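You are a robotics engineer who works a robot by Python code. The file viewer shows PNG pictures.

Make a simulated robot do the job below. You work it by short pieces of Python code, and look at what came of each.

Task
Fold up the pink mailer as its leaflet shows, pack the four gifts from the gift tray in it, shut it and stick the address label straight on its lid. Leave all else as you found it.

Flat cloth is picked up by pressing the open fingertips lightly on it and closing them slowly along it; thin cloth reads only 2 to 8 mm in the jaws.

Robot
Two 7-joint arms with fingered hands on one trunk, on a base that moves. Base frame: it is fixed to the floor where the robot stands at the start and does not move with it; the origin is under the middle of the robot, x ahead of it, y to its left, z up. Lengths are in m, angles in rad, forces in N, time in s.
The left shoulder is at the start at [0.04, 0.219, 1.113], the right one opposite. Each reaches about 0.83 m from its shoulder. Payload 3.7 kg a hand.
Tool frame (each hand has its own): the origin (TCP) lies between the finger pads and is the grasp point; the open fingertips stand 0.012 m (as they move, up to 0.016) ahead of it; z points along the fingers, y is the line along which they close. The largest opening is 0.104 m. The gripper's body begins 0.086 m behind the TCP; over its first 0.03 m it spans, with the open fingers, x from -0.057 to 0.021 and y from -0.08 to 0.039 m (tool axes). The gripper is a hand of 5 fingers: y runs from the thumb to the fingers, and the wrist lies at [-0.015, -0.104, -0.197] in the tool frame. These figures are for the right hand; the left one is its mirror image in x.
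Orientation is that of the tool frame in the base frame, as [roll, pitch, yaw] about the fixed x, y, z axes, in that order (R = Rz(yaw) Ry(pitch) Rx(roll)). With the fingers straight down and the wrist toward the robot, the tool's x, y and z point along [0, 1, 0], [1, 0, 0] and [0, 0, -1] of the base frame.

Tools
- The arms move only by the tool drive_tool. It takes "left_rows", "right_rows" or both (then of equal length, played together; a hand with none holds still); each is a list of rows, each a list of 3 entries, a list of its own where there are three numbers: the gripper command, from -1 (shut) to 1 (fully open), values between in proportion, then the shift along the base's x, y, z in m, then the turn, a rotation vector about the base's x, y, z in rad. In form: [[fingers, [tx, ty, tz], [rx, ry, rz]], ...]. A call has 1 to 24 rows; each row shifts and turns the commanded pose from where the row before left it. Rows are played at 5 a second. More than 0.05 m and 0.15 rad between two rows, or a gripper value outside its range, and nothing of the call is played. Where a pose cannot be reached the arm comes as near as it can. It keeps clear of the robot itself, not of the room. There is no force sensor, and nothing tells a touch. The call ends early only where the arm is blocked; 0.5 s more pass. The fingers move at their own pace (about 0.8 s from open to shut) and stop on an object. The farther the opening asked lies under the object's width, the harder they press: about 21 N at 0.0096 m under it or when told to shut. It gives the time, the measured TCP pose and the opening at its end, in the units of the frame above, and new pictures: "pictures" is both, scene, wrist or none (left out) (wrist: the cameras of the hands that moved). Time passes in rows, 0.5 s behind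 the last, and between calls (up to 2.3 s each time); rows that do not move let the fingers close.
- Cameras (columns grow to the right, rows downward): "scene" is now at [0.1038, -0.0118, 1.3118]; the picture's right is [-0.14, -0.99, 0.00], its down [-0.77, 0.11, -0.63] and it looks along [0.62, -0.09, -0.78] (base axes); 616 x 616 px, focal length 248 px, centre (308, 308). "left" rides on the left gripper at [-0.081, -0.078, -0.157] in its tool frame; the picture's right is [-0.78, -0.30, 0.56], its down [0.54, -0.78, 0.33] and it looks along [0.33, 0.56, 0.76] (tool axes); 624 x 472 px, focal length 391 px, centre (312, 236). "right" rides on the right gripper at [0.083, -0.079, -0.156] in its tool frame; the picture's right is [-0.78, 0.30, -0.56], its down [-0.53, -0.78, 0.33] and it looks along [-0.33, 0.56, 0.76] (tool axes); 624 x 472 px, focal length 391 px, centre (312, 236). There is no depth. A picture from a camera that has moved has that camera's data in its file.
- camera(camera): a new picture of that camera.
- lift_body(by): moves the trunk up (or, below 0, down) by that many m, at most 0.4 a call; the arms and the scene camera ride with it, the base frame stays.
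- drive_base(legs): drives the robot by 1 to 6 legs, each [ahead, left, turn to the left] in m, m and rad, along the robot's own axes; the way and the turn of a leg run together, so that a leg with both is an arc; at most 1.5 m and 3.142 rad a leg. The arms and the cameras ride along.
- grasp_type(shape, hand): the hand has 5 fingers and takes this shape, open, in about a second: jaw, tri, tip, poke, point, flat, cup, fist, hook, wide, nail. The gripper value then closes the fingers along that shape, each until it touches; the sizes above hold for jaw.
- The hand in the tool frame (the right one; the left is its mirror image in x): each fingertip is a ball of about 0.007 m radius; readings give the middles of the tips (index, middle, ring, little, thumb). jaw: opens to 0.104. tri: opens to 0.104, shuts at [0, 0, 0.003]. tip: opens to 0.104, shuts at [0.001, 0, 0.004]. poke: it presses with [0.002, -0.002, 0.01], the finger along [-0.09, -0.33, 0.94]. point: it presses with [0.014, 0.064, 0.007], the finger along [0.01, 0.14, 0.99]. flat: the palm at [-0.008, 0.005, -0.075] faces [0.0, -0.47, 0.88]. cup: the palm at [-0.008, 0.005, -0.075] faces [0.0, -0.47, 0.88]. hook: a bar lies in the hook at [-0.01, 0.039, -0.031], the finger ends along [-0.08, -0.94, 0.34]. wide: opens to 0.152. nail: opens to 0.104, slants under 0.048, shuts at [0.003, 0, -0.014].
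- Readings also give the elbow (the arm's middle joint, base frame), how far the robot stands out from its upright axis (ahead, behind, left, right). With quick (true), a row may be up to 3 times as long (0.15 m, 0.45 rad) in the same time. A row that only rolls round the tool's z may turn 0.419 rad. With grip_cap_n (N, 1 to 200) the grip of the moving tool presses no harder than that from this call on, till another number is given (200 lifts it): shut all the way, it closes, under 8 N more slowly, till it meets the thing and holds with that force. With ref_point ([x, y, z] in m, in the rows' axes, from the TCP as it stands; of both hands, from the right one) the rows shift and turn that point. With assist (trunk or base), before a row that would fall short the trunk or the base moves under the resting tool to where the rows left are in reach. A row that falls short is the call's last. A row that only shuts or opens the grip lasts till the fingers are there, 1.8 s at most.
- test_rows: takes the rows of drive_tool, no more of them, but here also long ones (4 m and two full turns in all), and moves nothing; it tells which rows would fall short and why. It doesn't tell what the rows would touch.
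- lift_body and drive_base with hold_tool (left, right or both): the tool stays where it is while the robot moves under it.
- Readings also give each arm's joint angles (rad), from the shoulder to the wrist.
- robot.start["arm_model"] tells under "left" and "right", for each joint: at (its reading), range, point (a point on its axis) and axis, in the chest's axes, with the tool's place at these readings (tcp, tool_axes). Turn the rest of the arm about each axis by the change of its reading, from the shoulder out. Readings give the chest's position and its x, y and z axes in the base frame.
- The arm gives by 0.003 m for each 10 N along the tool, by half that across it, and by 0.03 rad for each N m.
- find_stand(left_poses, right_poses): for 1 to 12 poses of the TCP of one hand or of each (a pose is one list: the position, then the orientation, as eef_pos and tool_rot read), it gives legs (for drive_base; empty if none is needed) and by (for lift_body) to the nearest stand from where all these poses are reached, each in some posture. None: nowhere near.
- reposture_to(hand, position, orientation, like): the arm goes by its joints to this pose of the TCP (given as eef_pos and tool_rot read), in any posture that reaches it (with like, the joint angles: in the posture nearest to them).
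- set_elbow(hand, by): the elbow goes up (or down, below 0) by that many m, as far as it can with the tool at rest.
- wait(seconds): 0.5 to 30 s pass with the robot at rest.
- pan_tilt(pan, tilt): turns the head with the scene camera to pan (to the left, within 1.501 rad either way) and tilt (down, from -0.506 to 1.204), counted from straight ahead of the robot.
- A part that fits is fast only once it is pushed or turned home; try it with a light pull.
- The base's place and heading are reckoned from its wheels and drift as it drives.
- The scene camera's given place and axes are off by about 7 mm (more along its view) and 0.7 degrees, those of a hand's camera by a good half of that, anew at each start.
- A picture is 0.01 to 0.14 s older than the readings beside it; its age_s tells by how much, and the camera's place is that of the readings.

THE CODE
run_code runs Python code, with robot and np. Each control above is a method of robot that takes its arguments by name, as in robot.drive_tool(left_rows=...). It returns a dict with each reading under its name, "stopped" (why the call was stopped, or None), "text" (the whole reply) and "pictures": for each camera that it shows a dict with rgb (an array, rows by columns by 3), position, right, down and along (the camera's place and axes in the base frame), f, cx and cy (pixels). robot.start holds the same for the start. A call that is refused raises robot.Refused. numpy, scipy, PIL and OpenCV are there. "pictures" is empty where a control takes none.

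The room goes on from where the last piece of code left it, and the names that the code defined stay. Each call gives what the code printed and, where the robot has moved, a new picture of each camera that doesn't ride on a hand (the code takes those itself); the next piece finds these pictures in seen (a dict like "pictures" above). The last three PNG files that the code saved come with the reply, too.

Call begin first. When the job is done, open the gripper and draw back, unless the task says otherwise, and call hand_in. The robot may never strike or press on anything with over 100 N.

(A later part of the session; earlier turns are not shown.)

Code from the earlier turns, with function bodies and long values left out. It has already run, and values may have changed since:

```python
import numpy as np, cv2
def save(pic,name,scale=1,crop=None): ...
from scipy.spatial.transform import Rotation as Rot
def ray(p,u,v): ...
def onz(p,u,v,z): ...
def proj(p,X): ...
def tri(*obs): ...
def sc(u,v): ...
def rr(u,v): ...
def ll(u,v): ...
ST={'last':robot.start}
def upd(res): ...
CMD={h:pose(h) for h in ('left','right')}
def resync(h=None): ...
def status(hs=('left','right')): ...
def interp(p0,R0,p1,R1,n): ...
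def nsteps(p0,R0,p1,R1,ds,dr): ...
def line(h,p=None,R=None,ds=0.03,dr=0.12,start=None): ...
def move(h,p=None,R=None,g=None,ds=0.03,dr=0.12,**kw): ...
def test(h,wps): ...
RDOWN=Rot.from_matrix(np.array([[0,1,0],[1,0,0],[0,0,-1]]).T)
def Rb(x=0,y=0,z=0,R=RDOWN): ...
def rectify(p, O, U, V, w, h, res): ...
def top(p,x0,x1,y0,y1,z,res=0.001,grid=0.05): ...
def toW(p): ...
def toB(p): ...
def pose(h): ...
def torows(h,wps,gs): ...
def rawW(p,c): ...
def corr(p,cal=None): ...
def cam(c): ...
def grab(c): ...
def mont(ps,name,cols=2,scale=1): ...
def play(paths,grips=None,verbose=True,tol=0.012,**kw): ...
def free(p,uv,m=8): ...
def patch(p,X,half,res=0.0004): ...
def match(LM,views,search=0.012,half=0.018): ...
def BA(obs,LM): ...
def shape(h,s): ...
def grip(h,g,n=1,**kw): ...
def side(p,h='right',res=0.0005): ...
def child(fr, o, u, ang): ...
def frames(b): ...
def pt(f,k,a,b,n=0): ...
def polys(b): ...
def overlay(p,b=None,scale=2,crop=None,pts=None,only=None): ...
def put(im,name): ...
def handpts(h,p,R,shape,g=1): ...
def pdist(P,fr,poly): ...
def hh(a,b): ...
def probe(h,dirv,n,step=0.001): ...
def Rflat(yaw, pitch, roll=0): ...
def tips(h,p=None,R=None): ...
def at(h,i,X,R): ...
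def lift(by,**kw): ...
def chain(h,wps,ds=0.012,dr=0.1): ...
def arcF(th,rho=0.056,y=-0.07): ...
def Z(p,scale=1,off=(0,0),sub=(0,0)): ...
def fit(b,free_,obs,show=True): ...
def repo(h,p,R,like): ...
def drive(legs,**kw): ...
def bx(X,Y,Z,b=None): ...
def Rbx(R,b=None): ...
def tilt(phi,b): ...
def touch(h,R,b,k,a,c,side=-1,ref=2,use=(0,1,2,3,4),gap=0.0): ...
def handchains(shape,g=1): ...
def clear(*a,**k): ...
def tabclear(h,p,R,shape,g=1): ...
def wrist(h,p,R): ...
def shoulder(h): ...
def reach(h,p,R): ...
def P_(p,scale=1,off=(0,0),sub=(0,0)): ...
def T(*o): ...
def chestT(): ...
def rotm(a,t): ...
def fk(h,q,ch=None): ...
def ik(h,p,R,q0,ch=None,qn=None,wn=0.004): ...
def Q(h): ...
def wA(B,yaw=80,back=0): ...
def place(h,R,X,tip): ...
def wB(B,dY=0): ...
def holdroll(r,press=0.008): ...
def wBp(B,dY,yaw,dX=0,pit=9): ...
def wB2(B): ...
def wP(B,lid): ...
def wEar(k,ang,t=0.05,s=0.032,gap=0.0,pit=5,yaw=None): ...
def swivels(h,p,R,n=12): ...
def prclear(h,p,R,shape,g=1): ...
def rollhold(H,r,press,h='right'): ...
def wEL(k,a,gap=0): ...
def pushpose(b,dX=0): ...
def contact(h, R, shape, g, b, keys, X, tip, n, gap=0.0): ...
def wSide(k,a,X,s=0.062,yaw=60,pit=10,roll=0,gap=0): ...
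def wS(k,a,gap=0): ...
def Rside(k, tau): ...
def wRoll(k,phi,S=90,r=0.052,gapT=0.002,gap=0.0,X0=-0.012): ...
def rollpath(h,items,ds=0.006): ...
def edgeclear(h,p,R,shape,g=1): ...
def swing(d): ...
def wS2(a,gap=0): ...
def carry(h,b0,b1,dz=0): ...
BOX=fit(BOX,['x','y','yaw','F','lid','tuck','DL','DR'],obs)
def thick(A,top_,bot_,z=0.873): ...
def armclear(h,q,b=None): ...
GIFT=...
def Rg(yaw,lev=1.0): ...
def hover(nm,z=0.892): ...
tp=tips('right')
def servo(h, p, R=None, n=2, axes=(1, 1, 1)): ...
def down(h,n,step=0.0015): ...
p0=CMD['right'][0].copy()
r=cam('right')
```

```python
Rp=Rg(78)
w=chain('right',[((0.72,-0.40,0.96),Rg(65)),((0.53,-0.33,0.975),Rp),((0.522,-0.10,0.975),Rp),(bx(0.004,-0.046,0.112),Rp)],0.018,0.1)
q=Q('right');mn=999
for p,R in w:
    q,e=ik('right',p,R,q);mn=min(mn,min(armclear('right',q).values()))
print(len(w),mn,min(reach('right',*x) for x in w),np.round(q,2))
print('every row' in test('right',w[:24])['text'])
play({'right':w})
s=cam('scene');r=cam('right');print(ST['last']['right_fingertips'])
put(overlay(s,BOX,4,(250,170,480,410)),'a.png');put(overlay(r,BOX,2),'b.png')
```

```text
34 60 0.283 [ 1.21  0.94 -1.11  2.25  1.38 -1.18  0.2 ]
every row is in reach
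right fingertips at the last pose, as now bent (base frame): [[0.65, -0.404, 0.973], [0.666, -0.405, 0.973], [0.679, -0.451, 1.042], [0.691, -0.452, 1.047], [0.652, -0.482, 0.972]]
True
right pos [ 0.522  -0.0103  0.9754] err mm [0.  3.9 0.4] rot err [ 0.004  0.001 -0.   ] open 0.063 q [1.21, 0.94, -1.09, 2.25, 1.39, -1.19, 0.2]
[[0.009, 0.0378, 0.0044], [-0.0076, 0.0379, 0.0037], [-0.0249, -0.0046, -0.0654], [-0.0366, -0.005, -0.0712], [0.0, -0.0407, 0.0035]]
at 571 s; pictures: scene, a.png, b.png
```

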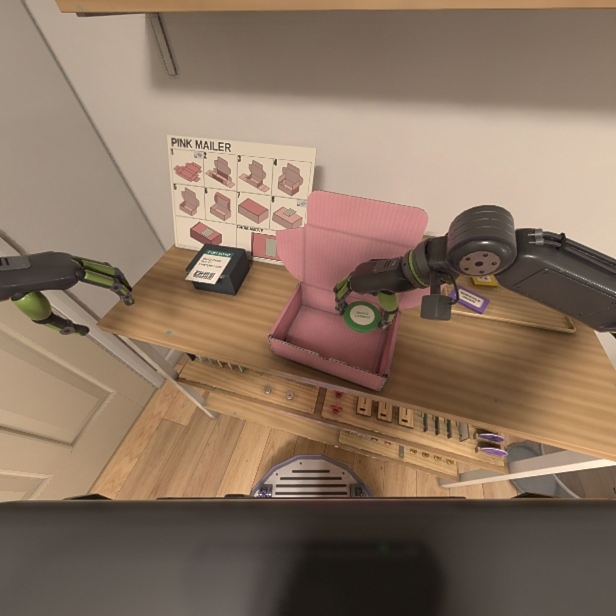

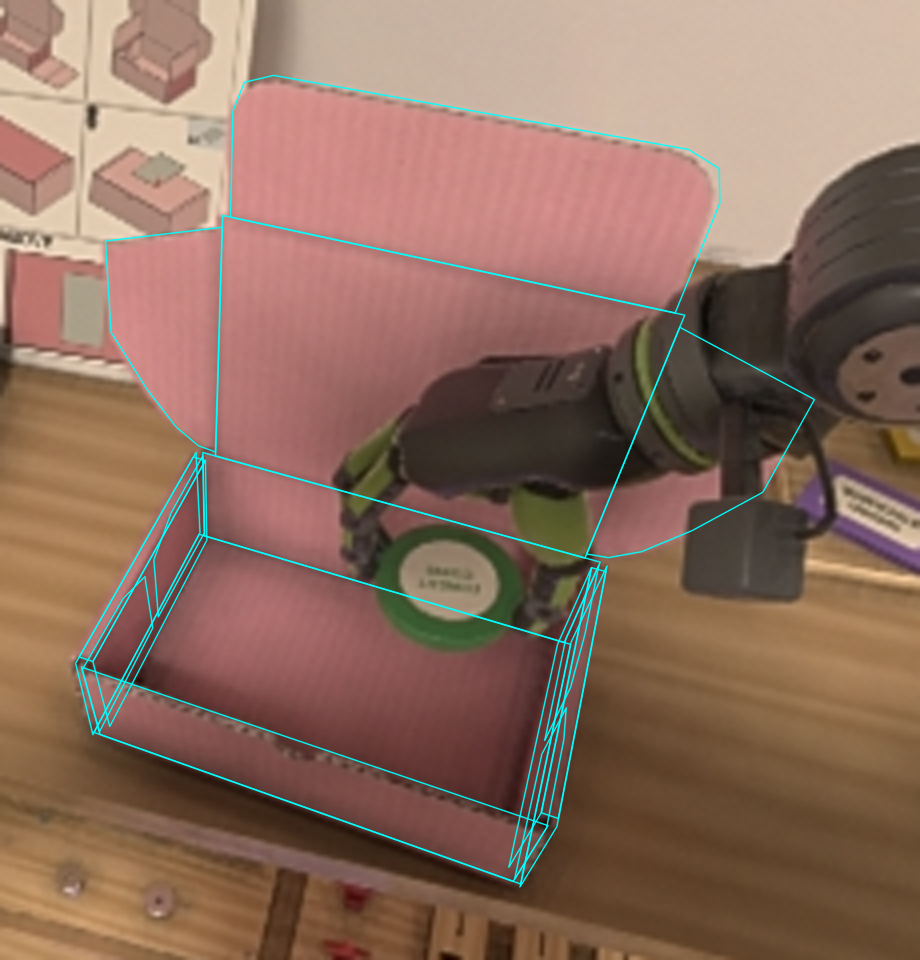

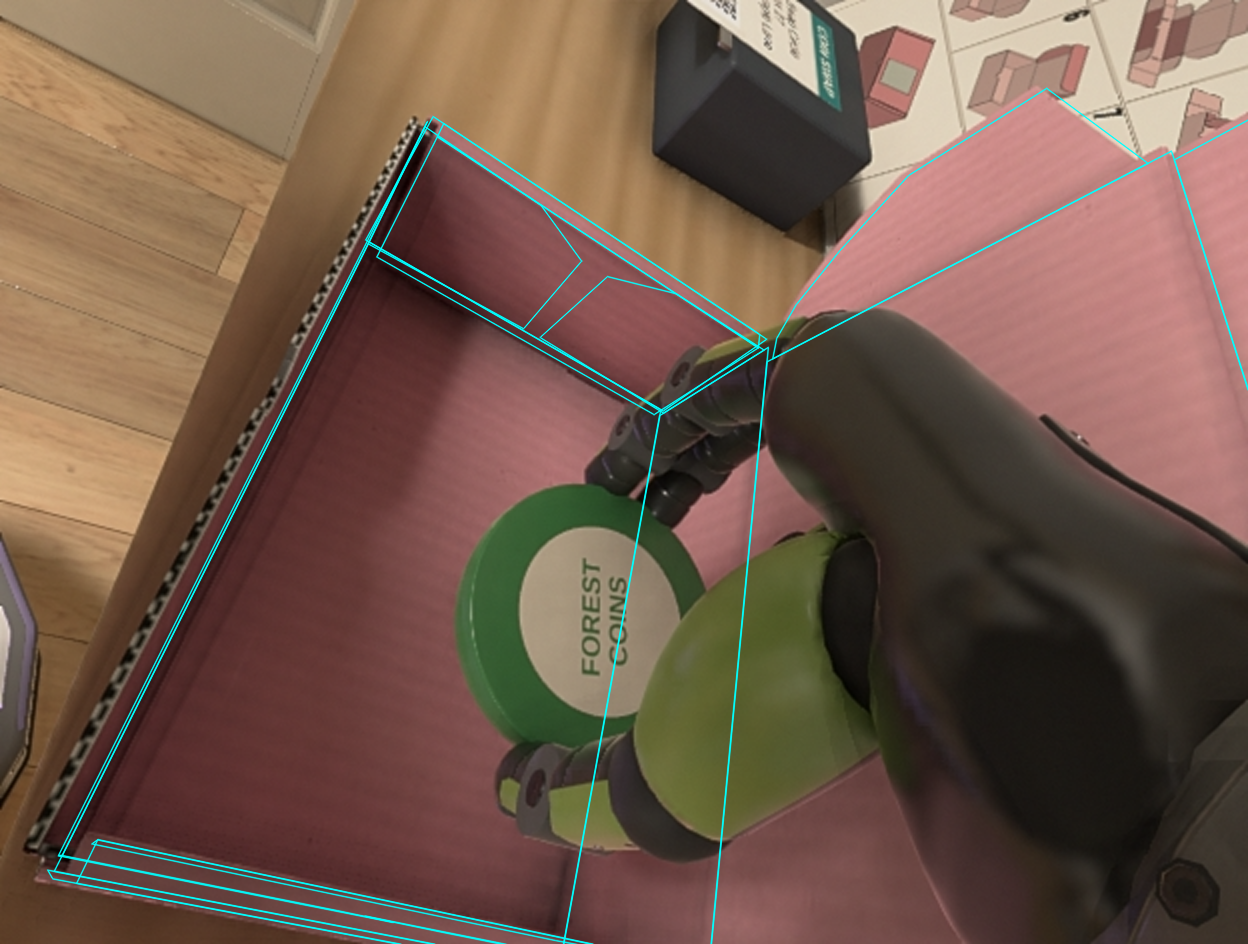

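```python
def setdown(X,Y,z,g,R=None):
    R=R or CMD['right'][1]
    P=bx(X,Y,0);P[2]=z+0.012
    move('right',P,R,ds=0.012,verbose=False);servo('right',P)
    P[2]=z;move('right',CMD['right'][0]+[0,0,z-pose('right')[0][2]-0.0007],ds=0.004)
    print(ST['last']['right_fingertips'])
    r=cam('right')
    grip('right',g,2)
    return r
ra=setdown(0.004,-0.046,0.875,0.5)
rb=cam('right')
move('right',CMD['right'][0]+[0,0,0.10],ds=0.012)
rc=cam('right')
mont([ra,rb,overlay(rc,BOX,1)],'c.png',2)
```

```text
servo [ 0.5221 -0.0139  0.8865] cmd [ 0.5212 -0.0164  0.8861]
right pos [ 0.5213 -0.0148  0.8755] err mm [0.1 1.6 1.6] rot err [ 0.004  0.001 -0.   ] open 0.063 q [0.98, 0.96, -1.2, 2.21, 1.14, -1.0, 0.14]
[[0.009, 0.0378, 0.0044], [-0.0076, 0.0379, 0.0037], [-0.0249, -0.0046, -0.0654], [-0.0366, -0.005, -0.0712], [0.0, -0.0407, 0.0035]]
grip 0.5 0.0796 [[0.0084, 0.0459, 0.0041], [-0.0074, 0.046, 0.0039], [-0.0241, -0.0072, -0.0571], [-0.0353, -0.0075, -0.0621], [-0.0001, -0.0468, 0.0024]]
right pos [ 0.5227 -0.0159  0.9748] err mm [1.6 0.5 0.9] rot err [ 0.003 -0.001 -0.003] open 0.0796 q [1.18, 0.95, -1.07, 2.26, 1.39, -1.2, 0.2]
at 578 s; pictures: scene, c.png
```

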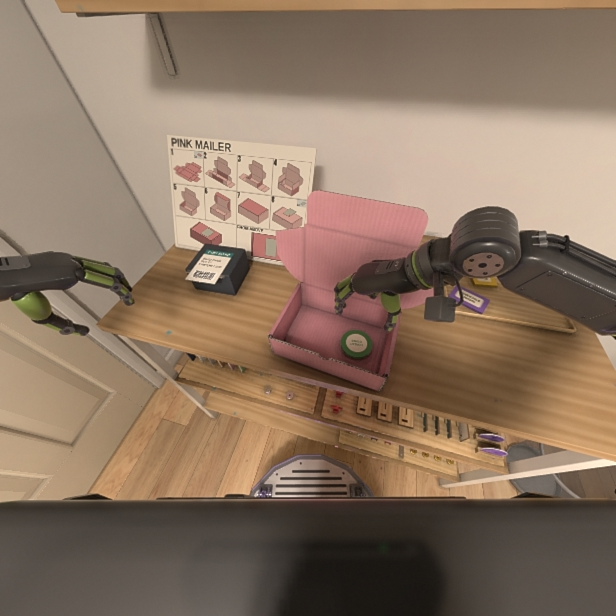

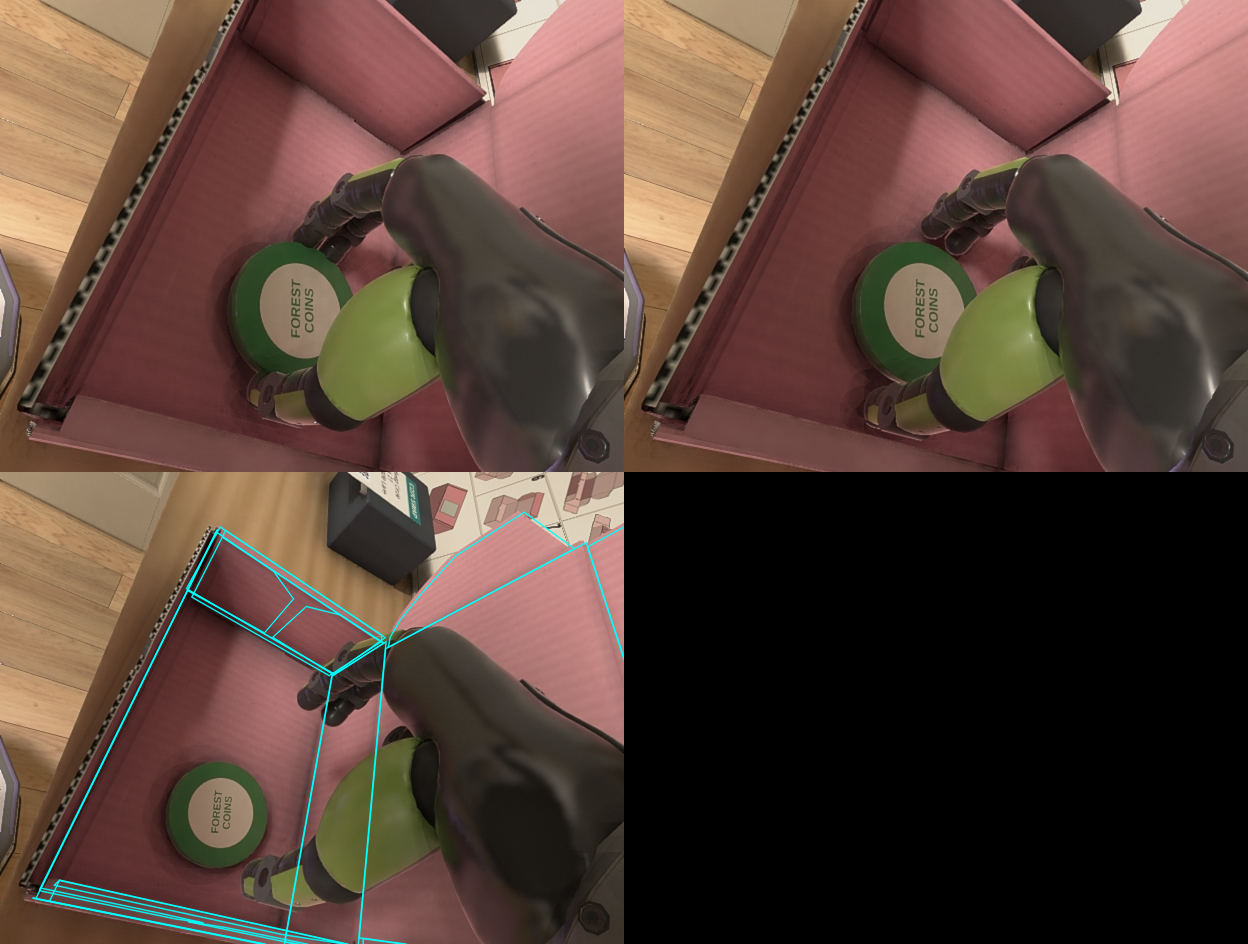

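```python
def totray(nm):
    x,y,yaw,g=GIFT[nm]
    play({'right':chain('right',[((0.522,-0.10,0.975),Rp),((0.53,-0.33,0.975),Rp),((0.66,-0.38,0.965),Rg((yaw+78)/2))],0.03,0.12)},verbose=False)
    return hover(nm)
def showtips(r,x,y,z=0.874):
    tp=tips('right');im=top(r,x-0.07,x+0.07,y-0.07,y+0.07,z,0.00025,0.02)
    for p in tp[[0,1,4]]: cv2.circle(im,(int((y+0.07-p[1])/0.00025),int((x+0.07-p[0])/0.00025)),28,(255,255,0),1)
    p=pose('right')[0];cv2.circle(im,(int((y+0.07-p[1])/0.00025),int((x+0.07-p[0])/0.00025)),3,(255,0,0),-1)
    mont([overlay(r,None,1),im],'c.png',2)
r=totray('blue');showtips(r,*GIFT['blue'][:2])
```

```text
right pos [ 0.8389 -0.4303  0.8945] err mm [ 1.9 -0.3  2.5] rot err [ 0.003  0.003 -0.003] open 0.0813 q [1.01, 1.17, -0.93, 1.09, 1.14, -0.94, 0.31]
[[0.0091, 0.0471, 0.0037], [-0.0079, 0.0474, 0.0045], [-0.0247, -0.0072, -0.0555], [-0.0353, -0.0075, -0.0621], [0.0001, -0.0479, 0.0034]]
at 585 s; pictures: scene, c.png
```

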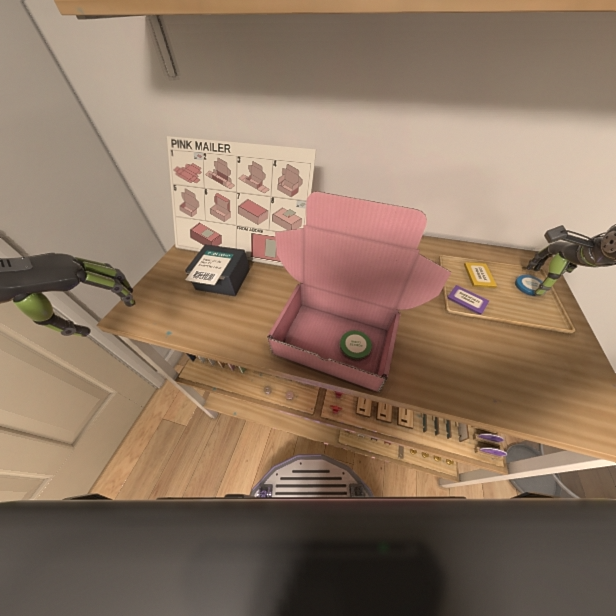

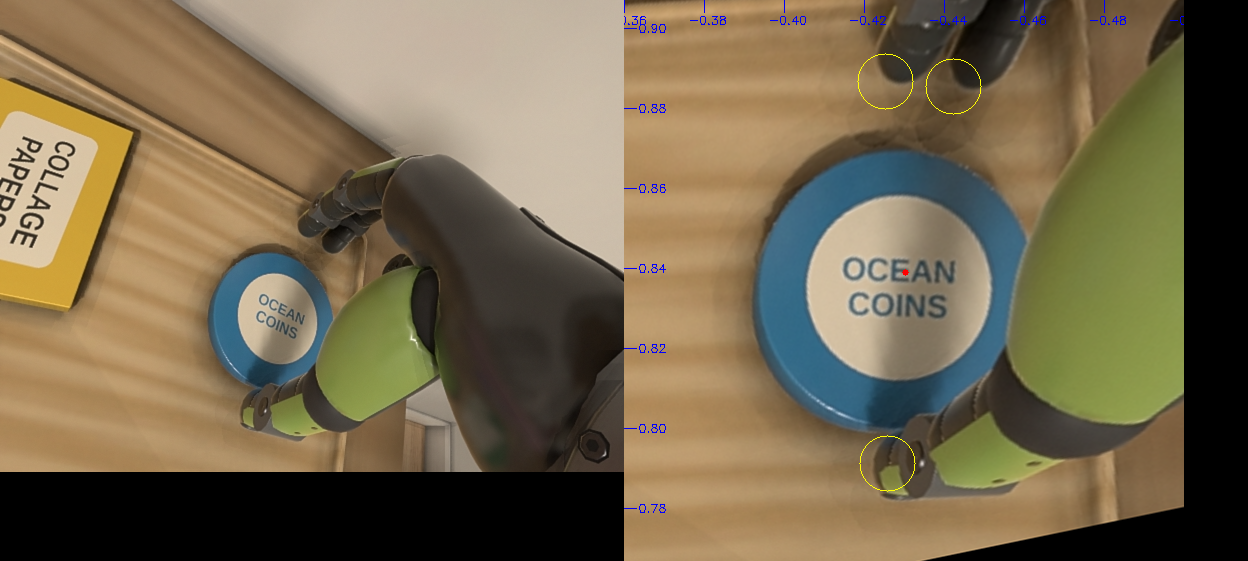

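```python
servo('right',(0.8355,-0.429,0.882))
down('right',4)
```

```text
servo [ 0.8366 -0.4274  0.8824] cmd [ 0.8346 -0.4283  0.8801]
cmd 0.8786 pos [ 0.8371 -0.428   0.8809] tips [[0.0091, 0.0471, 0.0037], [-0.0079, 0.0474, 0.0045], [0.0001, -0.0479, 0.0034]] rot [ 0.002  0.002 -0.004]
cmd 0.8771 pos [ 0.8363 -0.4269  0.8795] tips [[0.0091, 0.0471, 0.0037], [-0.0079, 0.0474, 0.0045], [0.0001, -0.0479, 0.0034]] rot [ 0.001  0.004 -0.001]
cmd 0.8756 pos [ 0.8362 -0.4265  0.8773] tips [[0.0091, 0.0471, 0.0037], [-0.0079, 0.0474, 0.0045], [0.0001, -0.0479, 0.0034]] rot [ 0.003  0.004 -0.001]
cmd 0.8741 pos [ 0.8363 -0.4274  0.878 ] tips [[0.0091, 0.0471, 0.0037], [-0.0079, 0.0474, 0.0045], [0.0001, -0.0479, 0.0034]] rot [ 0.003  0.003 -0.001]
at 589 s; pictures: scene
```

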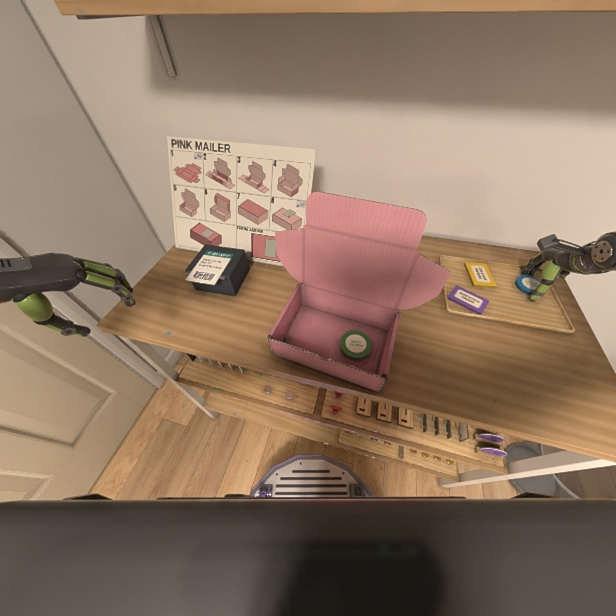

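```python
down('right',1,0.001)
def pick():
    grip('right',-1,2,grip_cap_n=10)
    zg=pose('right')[0][2];print('grasp z',zg)
    move('right',CMD['right'][0]+[0,0,0.03],ds=0.006)
    print(ST['last']['right_fingertips'])
    r=cam('right');put(overlay(r,None,3,(130,150,420,460)),'a.png');return zg
zg=pick()
```

```text
cmd 0.8731 pos [ 0.8367 -0.4274  0.8779] tips [[0.0091, 0.0471, 0.0037], [-0.0079, 0.0474, 0.0045], [0.0001, -0.0485, 0.0025]] rot [ 0.001  0.003 -0.001]
grip -1 0.0662 [[0.0086, 0.0377, 0.0048], [-0.0093, 0.0392, 0.0034], [-0.0247, -0.0072, -0.0555], [-0.0353, -0.0075, -0.0621], [-0.0003, -0.0427, 0.0031]]
grasp z 0.8781
right pos [ 0.8362 -0.4264  0.9052] err mm [1.7 1.9 2.1] rot err [ 0.003  0.003 -0.001] open 0.0634 q [1.01, 1.18, -0.92, 1.13, 1.14, -0.96, 0.33]
[[0.0088, 0.0372, 0.0044], [-0.0087, 0.0378, 0.0039], [-0.0251, -0.006, -0.0637], [-0.0361, -0.0073, -0.0696], [-0.0003, -0.0402, 0.0029]]
at 592 s; pictures: scene, a.png
```

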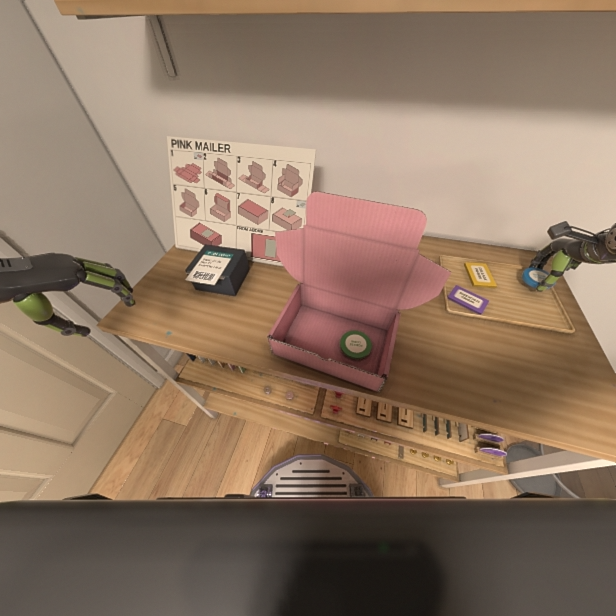

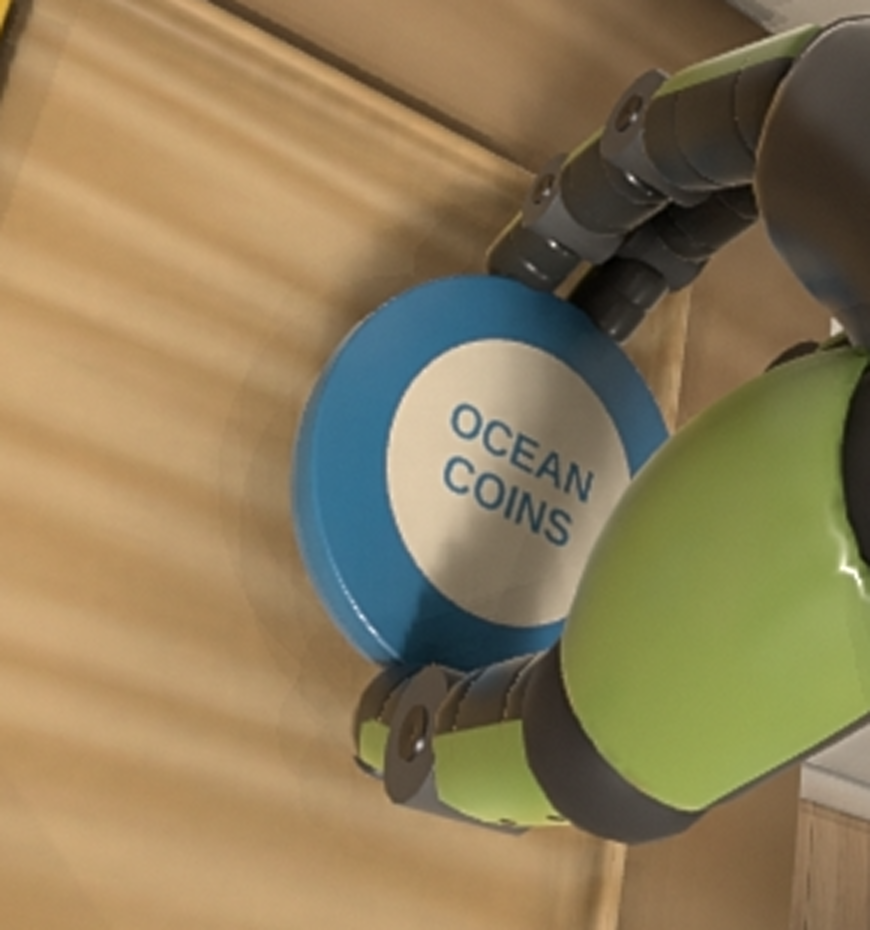

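```python
def tobox(X,Y,yaw=78):
    p,R=CMD['right'];y0=(R*RDOWN.inv()).as_rotvec()[2]*180/np.pi
    w=chain('right',[((p[0]-0.02,p[1],0.96),R),((0.66,-0.36,0.97),Rg((y0+yaw)/2)),((0.53,-0.33,0.975),Rg(yaw)),((0.522,-0.10,0.975),Rg(yaw)),(bx(X,Y,0.112),Rg(yaw))],0.02,0.1)
    play({'right':w});print(ST['last']['right_fingertips'])
Xg=onz(rc,220,813-472,0.874);print(Xg,Rot.from_euler('z',-BOX['yaw'],degrees=True).apply(Xg-bx(0,0,0)))
tobox(0.004,-0.046)
ra=setdown(0.004,-0.046,0.8855,0.5)
rb=cam('right')
move('right',CMD['right'][0]+[0,0,0.09],ds=0.012)
rc=cam('right')
mont([ra,rb,overlay(rc,BOX,1)],'c.png',2)
```

```text
[ 0.52031768 -0.01769063  0.874     ] [ 0.00255844 -0.04963614  0.011     ]
right pos [ 0.5223 -0.0103  0.976 ] err mm [0.3 3.8 1. ] rot err [ 0.001 -0.002 -0.   ] open 0.0617 q [1.17, 0.92, -1.05, 2.25, 1.37, -1.21, 0.2]
[[0.0086, 0.0376, 0.0043], [-0.0087, 0.0378, 0.0039], [-0.0251, -0.0034, -0.0665], [-0.0365, -0.0064, -0.0697], [-0.0003, -0.0402, 0.0029]]
servo [ 0.5209 -0.0159  0.8977] cmd [ 0.522  -0.0182  0.897 ]
right pos [ 0.5234 -0.017   0.8868] err mm [1.4 1.2 2.7] rot err [ 0.001 -0.002 -0.   ] open 0.0619 q [0.96, 0.96, -1.14, 2.22, 1.16, -1.04, 0.13]
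[[0.0086, 0.0376, 0.0043], [-0.0098, 0.038, 0.0042], [-0.0251, -0.0034, -0.0665], [-0.0365, -0.0064, -0.0697], [0.0006, -0.0408, 0.0034]]
grip 0.5 0.0785 [[0.0094, 0.0459, 0.004], [-0.0094, 0.0461, 0.0045], [-0.0255, -0.0069, -0.0558], [-0.0365, -0.0084, -0.0639], [-0.0001, -0.0474, 0.0034]]
right pos [ 0.5231 -0.0187  0.9753] err mm [ 1.1 -0.5  1.2] rot err [ 0.001 -0.002 -0.   ] open 0.0785 q [1.16, 0.95, -1.05, 2.26, 1.38, -1.2, 0.18]
at 608 s; pictures: scene, c.png
```

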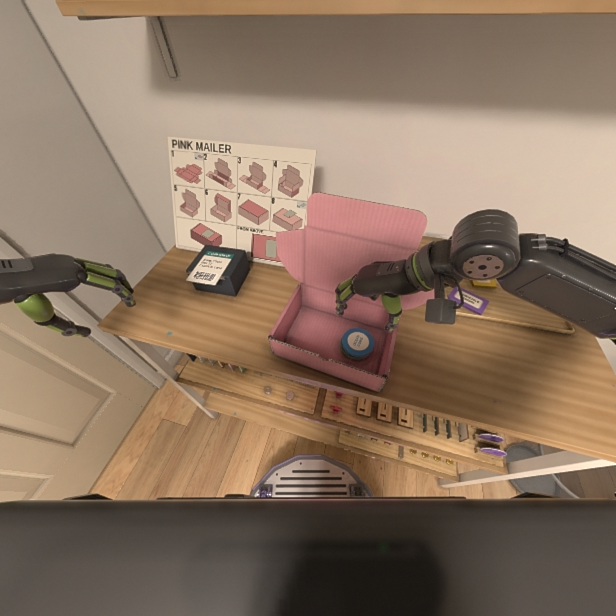

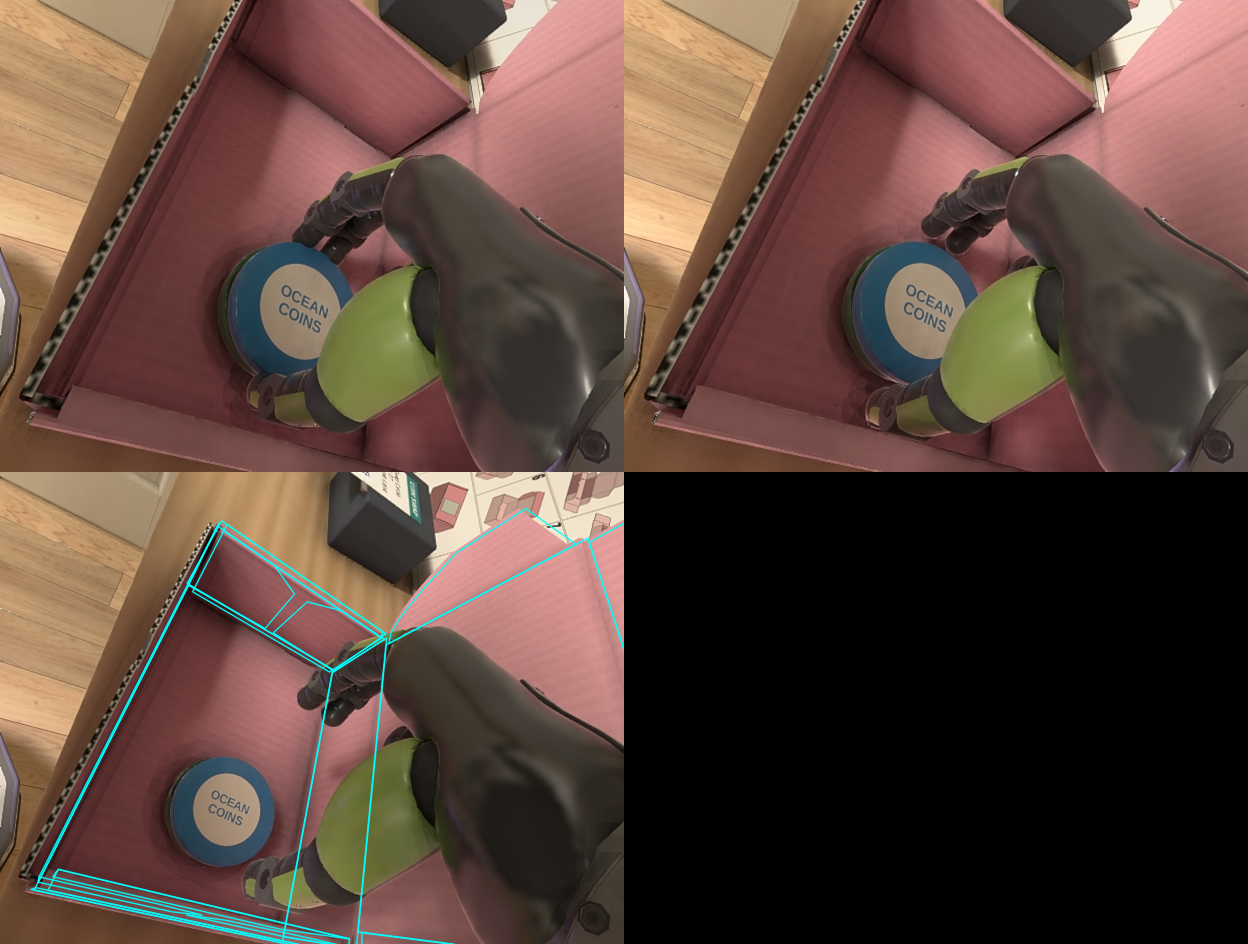

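```python
GIFT['purple']=(0.738,-0.267,-25,0.3)
r=totray('purple');showtips(r,*GIFT['purple'][:2],0.873);print(armclear('right',Q('right')))
```

```text
right pos [ 0.7394 -0.2665  0.8933] err mm [1.4 0.5 1.3] rot err [-0.003  0.001 -0.   ] open 0.067 q [0.85, 1.09, -0.86, 1.82, 0.63, -1.53, 1.31]
[[0.0087, 0.0414, 0.0041], [-0.0092, 0.0395, 0.0035], [-0.0248, -0.0067, -0.0549], [-0.036, -0.0081, -0.0618], [-0.0004, -0.0419, 0.0025]]
{'lid': 98, 'tuck': 102, 'DR': 44, 'DL': 308}
at 616 s; pictures: scene, c.png
```

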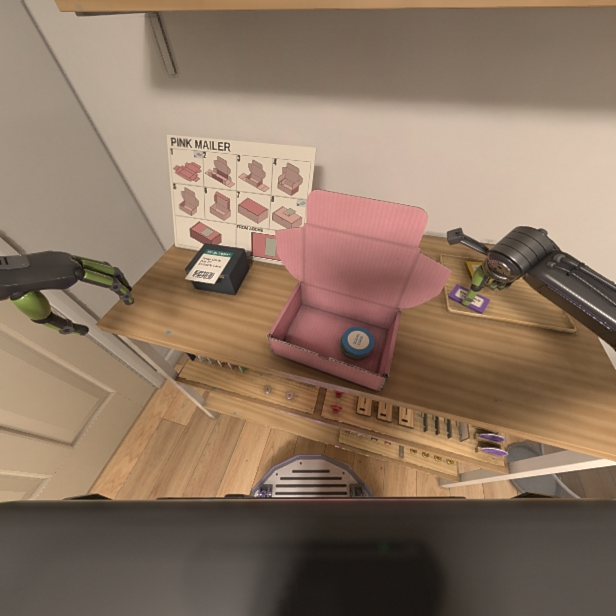

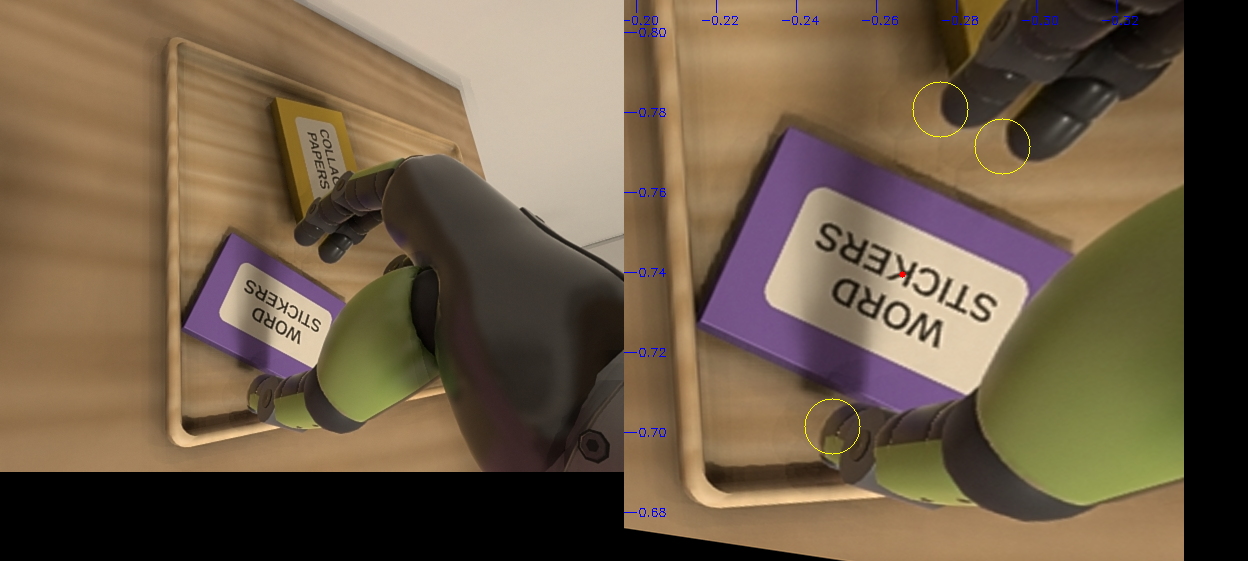

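```python
move('right',None,Rg(-24),verbose=False)
servo('right',(0.736,-0.2653,0.882))
down('right',6)
r=cam('right');showtips(r,*GIFT['purple'][:2],0.873)
```

```text
servo [ 0.7347 -0.2667  0.8833] cmd [ 0.735  -0.2665  0.8814]
cmd 0.8799 pos [ 0.7344 -0.2647  0.8809] tips [[0.0087, 0.0414, 0.0041], [-0.0092, 0.0395, 0.0035], [-0.0004, -0.0419, 0.0025]] rot [-0.004  0.003  0.   ]
cmd 0.8784 pos [ 0.7358 -0.2649  0.8797] tips [[0.0087, 0.0414, 0.0041], [-0.0092, 0.0395, 0.0035], [-0.0002, -0.0411, 0.0029]] rot [-0.004  0.003 -0.001]
cmd 0.8769 pos [ 0.7353 -0.2662  0.8788] tips [[0.0087, 0.0414, 0.0041], [-0.0092, 0.0395, 0.0035], [-0.0002, -0.0411, 0.0029]] rot [-0.003  0.005 -0.001]
cmd 0.8754 pos [ 0.7351 -0.2662  0.8768] tips [[0.0087, 0.0414, 0.0041], [-0.0092, 0.0395, 0.0035], [0.0005, -0.0409, 0.0036]] rot [-0.005  0.004 -0.002]
cmd 0.8739 pos [ 0.7355 -0.2662  0.8768] tips [[0.0087, 0.0414, 0.0041], [-0.0092, 0.0395, 0.0035], [-0.0003, -0.041, 0.0033]] rot [-0.005  0.004 -0.002]
cmd 0.8724 pos [ 0.7354 -0.2673  0.8765] tips [[0.0087, 0.0414, 0.0041], [-0.0092, 0.0395, 0.0035], [-0.0008, -0.042, 0.0029]] rot [-0.003  0.003 -0.002]
at 621 s; pictures: scene, c.png
```

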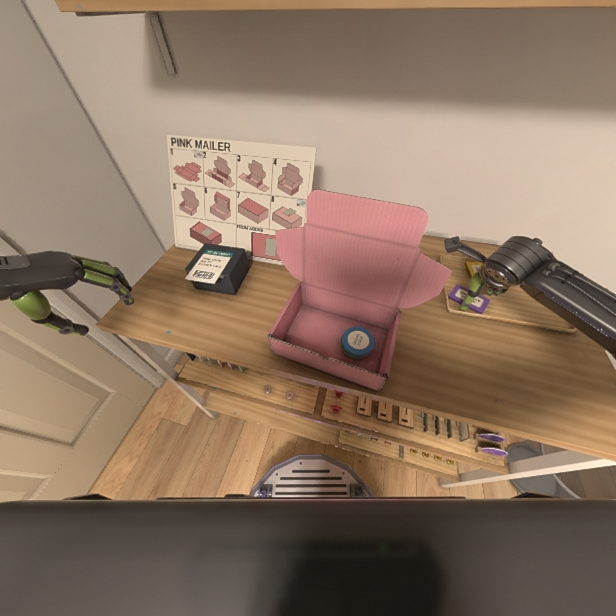

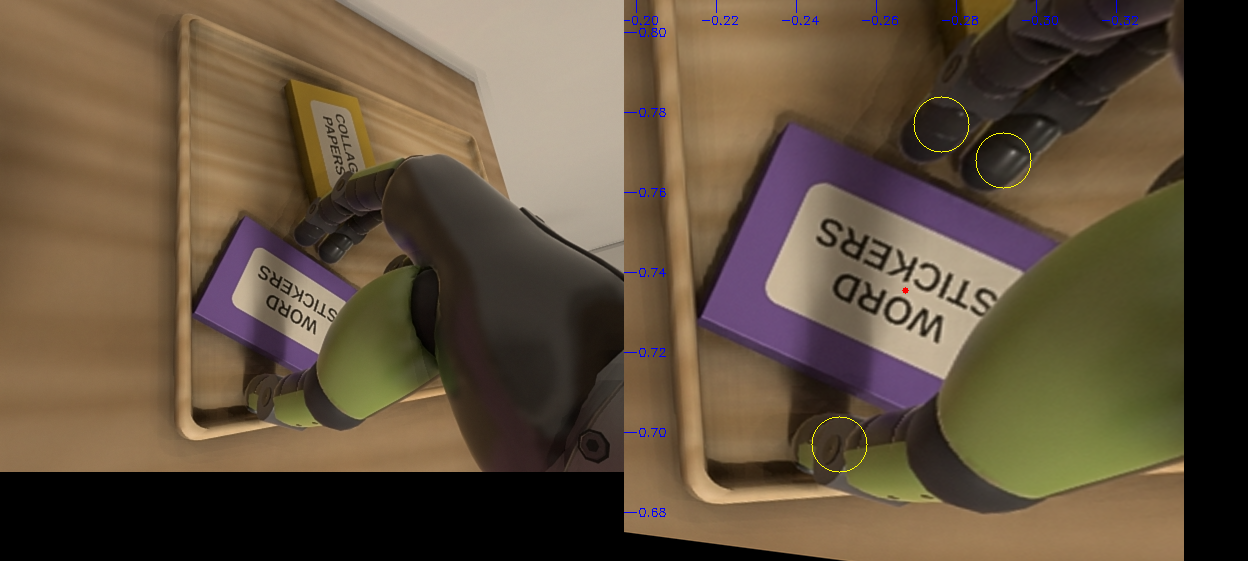

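```python
move('right',CMD['right'][0]+[0,0,0.0008],verbose=False)
grip('right',-1,4,grip_cap_n=10)
zg=pick()
```

```text
grip -1 0.0519 [[0.0087, 0.0328, 0.0038], [-0.0093, 0.0331, 0.0041], [-0.0257, -0.0072, -0.0568], [-0.036, -0.0081, -0.0618], [0.0005, -0.0337, 0.0027]]
grip -1 0.0503 [[0.0093, 0.0316, 0.0038], [-0.0083, 0.0316, 0.0039], [-0.0252, -0.007, -0.0628], [-0.0364, -0.0064, -0.0687], [-0.0007, -0.0335, 0.0032]]
grasp z 0.8761
right pos [ 0.7352 -0.2664  0.9038] err mm [0.2 0.1 0.6] rot err [-0.001 -0.001  0.   ] open 0.0494 q [0.85, 1.1, -0.84, 1.85, 0.65, -1.54, 1.29]
[[0.008, 0.0314, 0.0046], [-0.0094, 0.0322, 0.0037], [-0.0256, -0.0052, -0.0665], [-0.0372, -0.0064, -0.07], [-0.0007, -0.0335, 0.0032]]
at 626 s; pictures: scene, a.png
```

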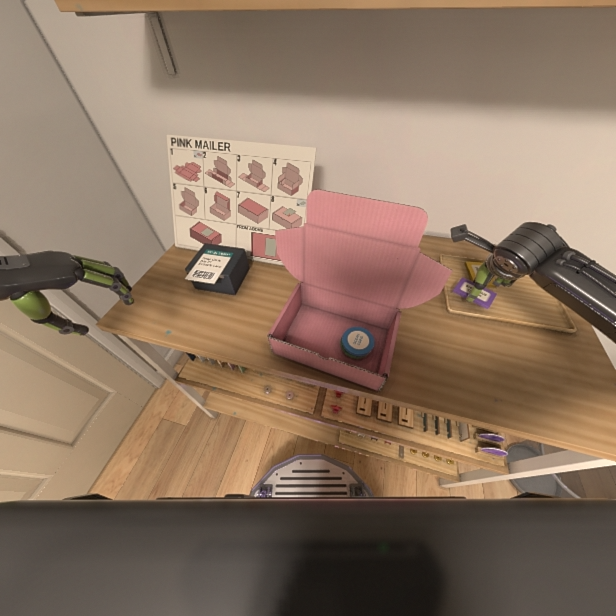

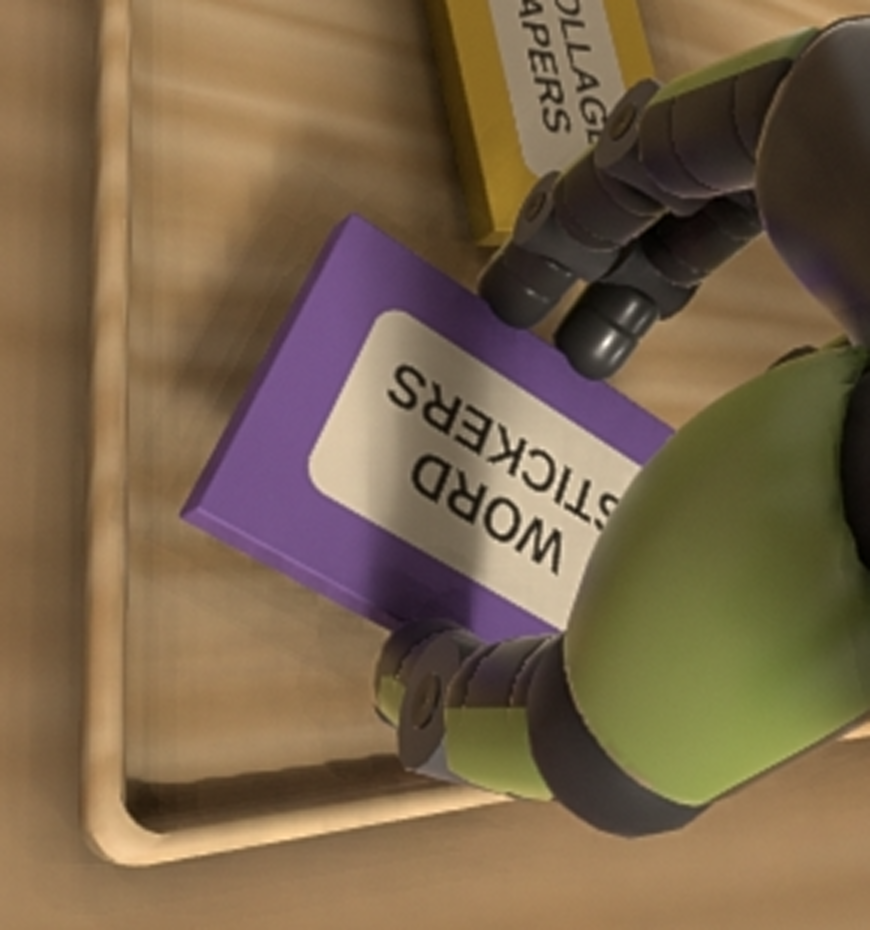

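```python
ra=cam('right')
upd(robot.wait(seconds=4));status(('right',));print(ST['last']['right_fingertips'])
rb=cam('right')
mont([overlay(ra,None,3,(170,200,370,420)),overlay(rb,None,3,(170,200,370,420))],'c.png',2)
for X,Y,yaw in ((0.012,0.036,82),(0.012,0.036,86)):
    P=bx(X,Y,0.012);R=Rg(yaw);q,e=ik('right',P,R,[1.2,1.0,-1.1,1.8,1.8,-1.3,-0.5]);print(armclear('right',q),clear('right',P,R,'tri',0.25,BOX,0.02))
```

```text
right pos [ 0.7354 -0.2663  0.9034] err mm [0.3 0.2 0.2] rot err [-0.001 -0.001  0.   ] open 0.0484 q [0.85, 1.1, -0.84, 1.85, 0.65, -1.54, 1.29]
[[0.0091, 0.0315, 0.0043], [-0.0089, 0.031, 0.0041], [-0.0241, -0.0044, -0.0655], [-0.0372, -0.0064, -0.07], [-0.0008, -0.0343, 0.0032]]
{'lid': 19, 'tuck': 22, 'DR': 20, 'DL': 138} {'base': 1.3, 'B': 10.8, 'lid': 11.3, 'BL': 15.0, 'SL': 18.7, 'IL': 9.2}
{'lid': 12, 'tuck': 15, 'DR': 13, 'DL': 134} {'base': 1.3, 'B': 13.0, 'lid': 12.8, 'BL': 14.1, 'SL': 17.8, 'IL': 8.3}
at 630 s; pictures: scene, c.png
```

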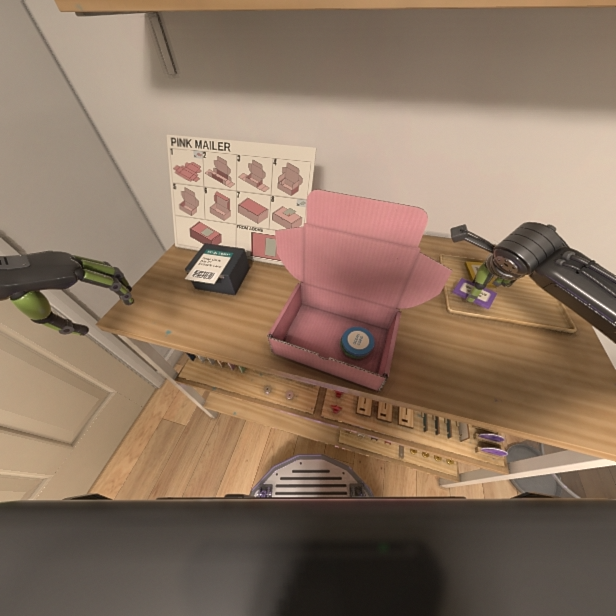

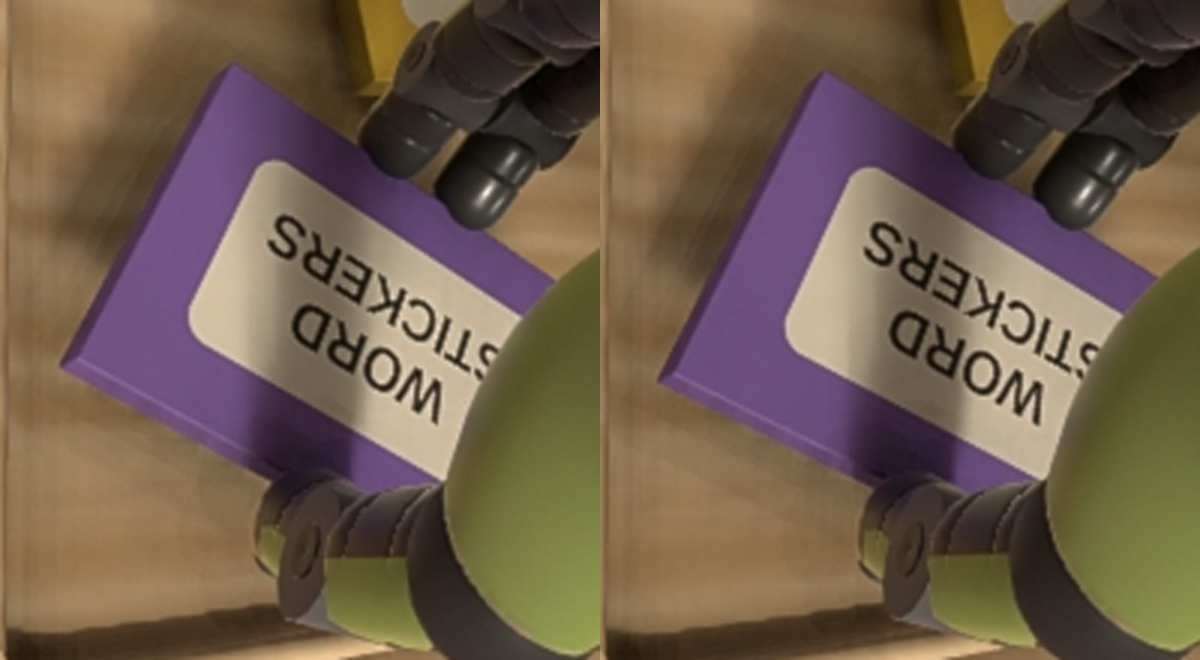

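```python
move('right',(0.738,-0.2665,0.878),ds=0.006)
grip('right',0.3,2)
move('right',(0.738,-0.2665,0.880),Rg(-24,0),verbose=False)
r=cam('right');showtips(r,*GIFT['purple'][:2],0.872)
down('right',6)
```

```text
right pos [ 0.7384 -0.2668  0.8793] err mm [ 0.4 -0.3  1.3] rot err [-0.001 -0.001 -0.002] open 0.0489 q [0.83, 1.1, -0.88, 1.82, 0.62, -1.48, 1.32]
grip 0.3 0.0698 [[0.0089, 0.0417, 0.0045], [-0.0089, 0.0411, 0.0043], [-0.0257, -0.0072, -0.0566], [-0.0375, -0.0077, -0.0631], [0.0, -0.0424, 0.0027]]
cmd 0.8785 pos [ 0.7385 -0.265   0.881 ] tips [[0.0089, 0.0417, 0.0045], [-0.0089, 0.0411, 0.0043], [0.0, -0.0424, 0.0027]] rot [-0.004 -0.006 -0.002]
cmd 0.877 pos [ 0.7373 -0.2659  0.8792] tips [[0.0089, 0.0417, 0.0045], [-0.0089, 0.0411, 0.0043], [0.0, -0.0424, 0.0027]] rot [-0.004 -0.006 -0.003]
cmd 0.8755 pos [ 0.7389 -0.2651  0.8767] tips [[0.0075, 0.0378, 0.0038], [-0.0088, 0.0373, 0.0045], [0.0001, -0.0375, 0.0024]] rot [-0.003 -0.005  0.   ]
cmd 0.874 pos [ 0.7393 -0.2655  0.8765] tips [[0.008, 0.0405, 0.0042], [-0.0092, 0.0386, 0.004], [0.0009, -0.0387, 0.0025]] rot [-0.001 -0.004  0.   ]
cmd 0.8725 pos [ 0.7391 -0.2641  0.876 ] tips [[0.008, 0.0405, 0.0042], [-0.0092, 0.0386, 0.004], [0.0009, -0.0387, 0.0025]] rot [-0.001 -0.004 -0.001]
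cmd 0.871 pos [ 0.7388 -0.264   0.876 ] tips [[0.008, 0.0405, 0.0042], [-0.0092, 0.0386, 0.004], [0.0009, -0.0387, 0.0025]] rot [ 0.002 -0.006 -0.003]
at 637 s; pictures: scene, c.png
```

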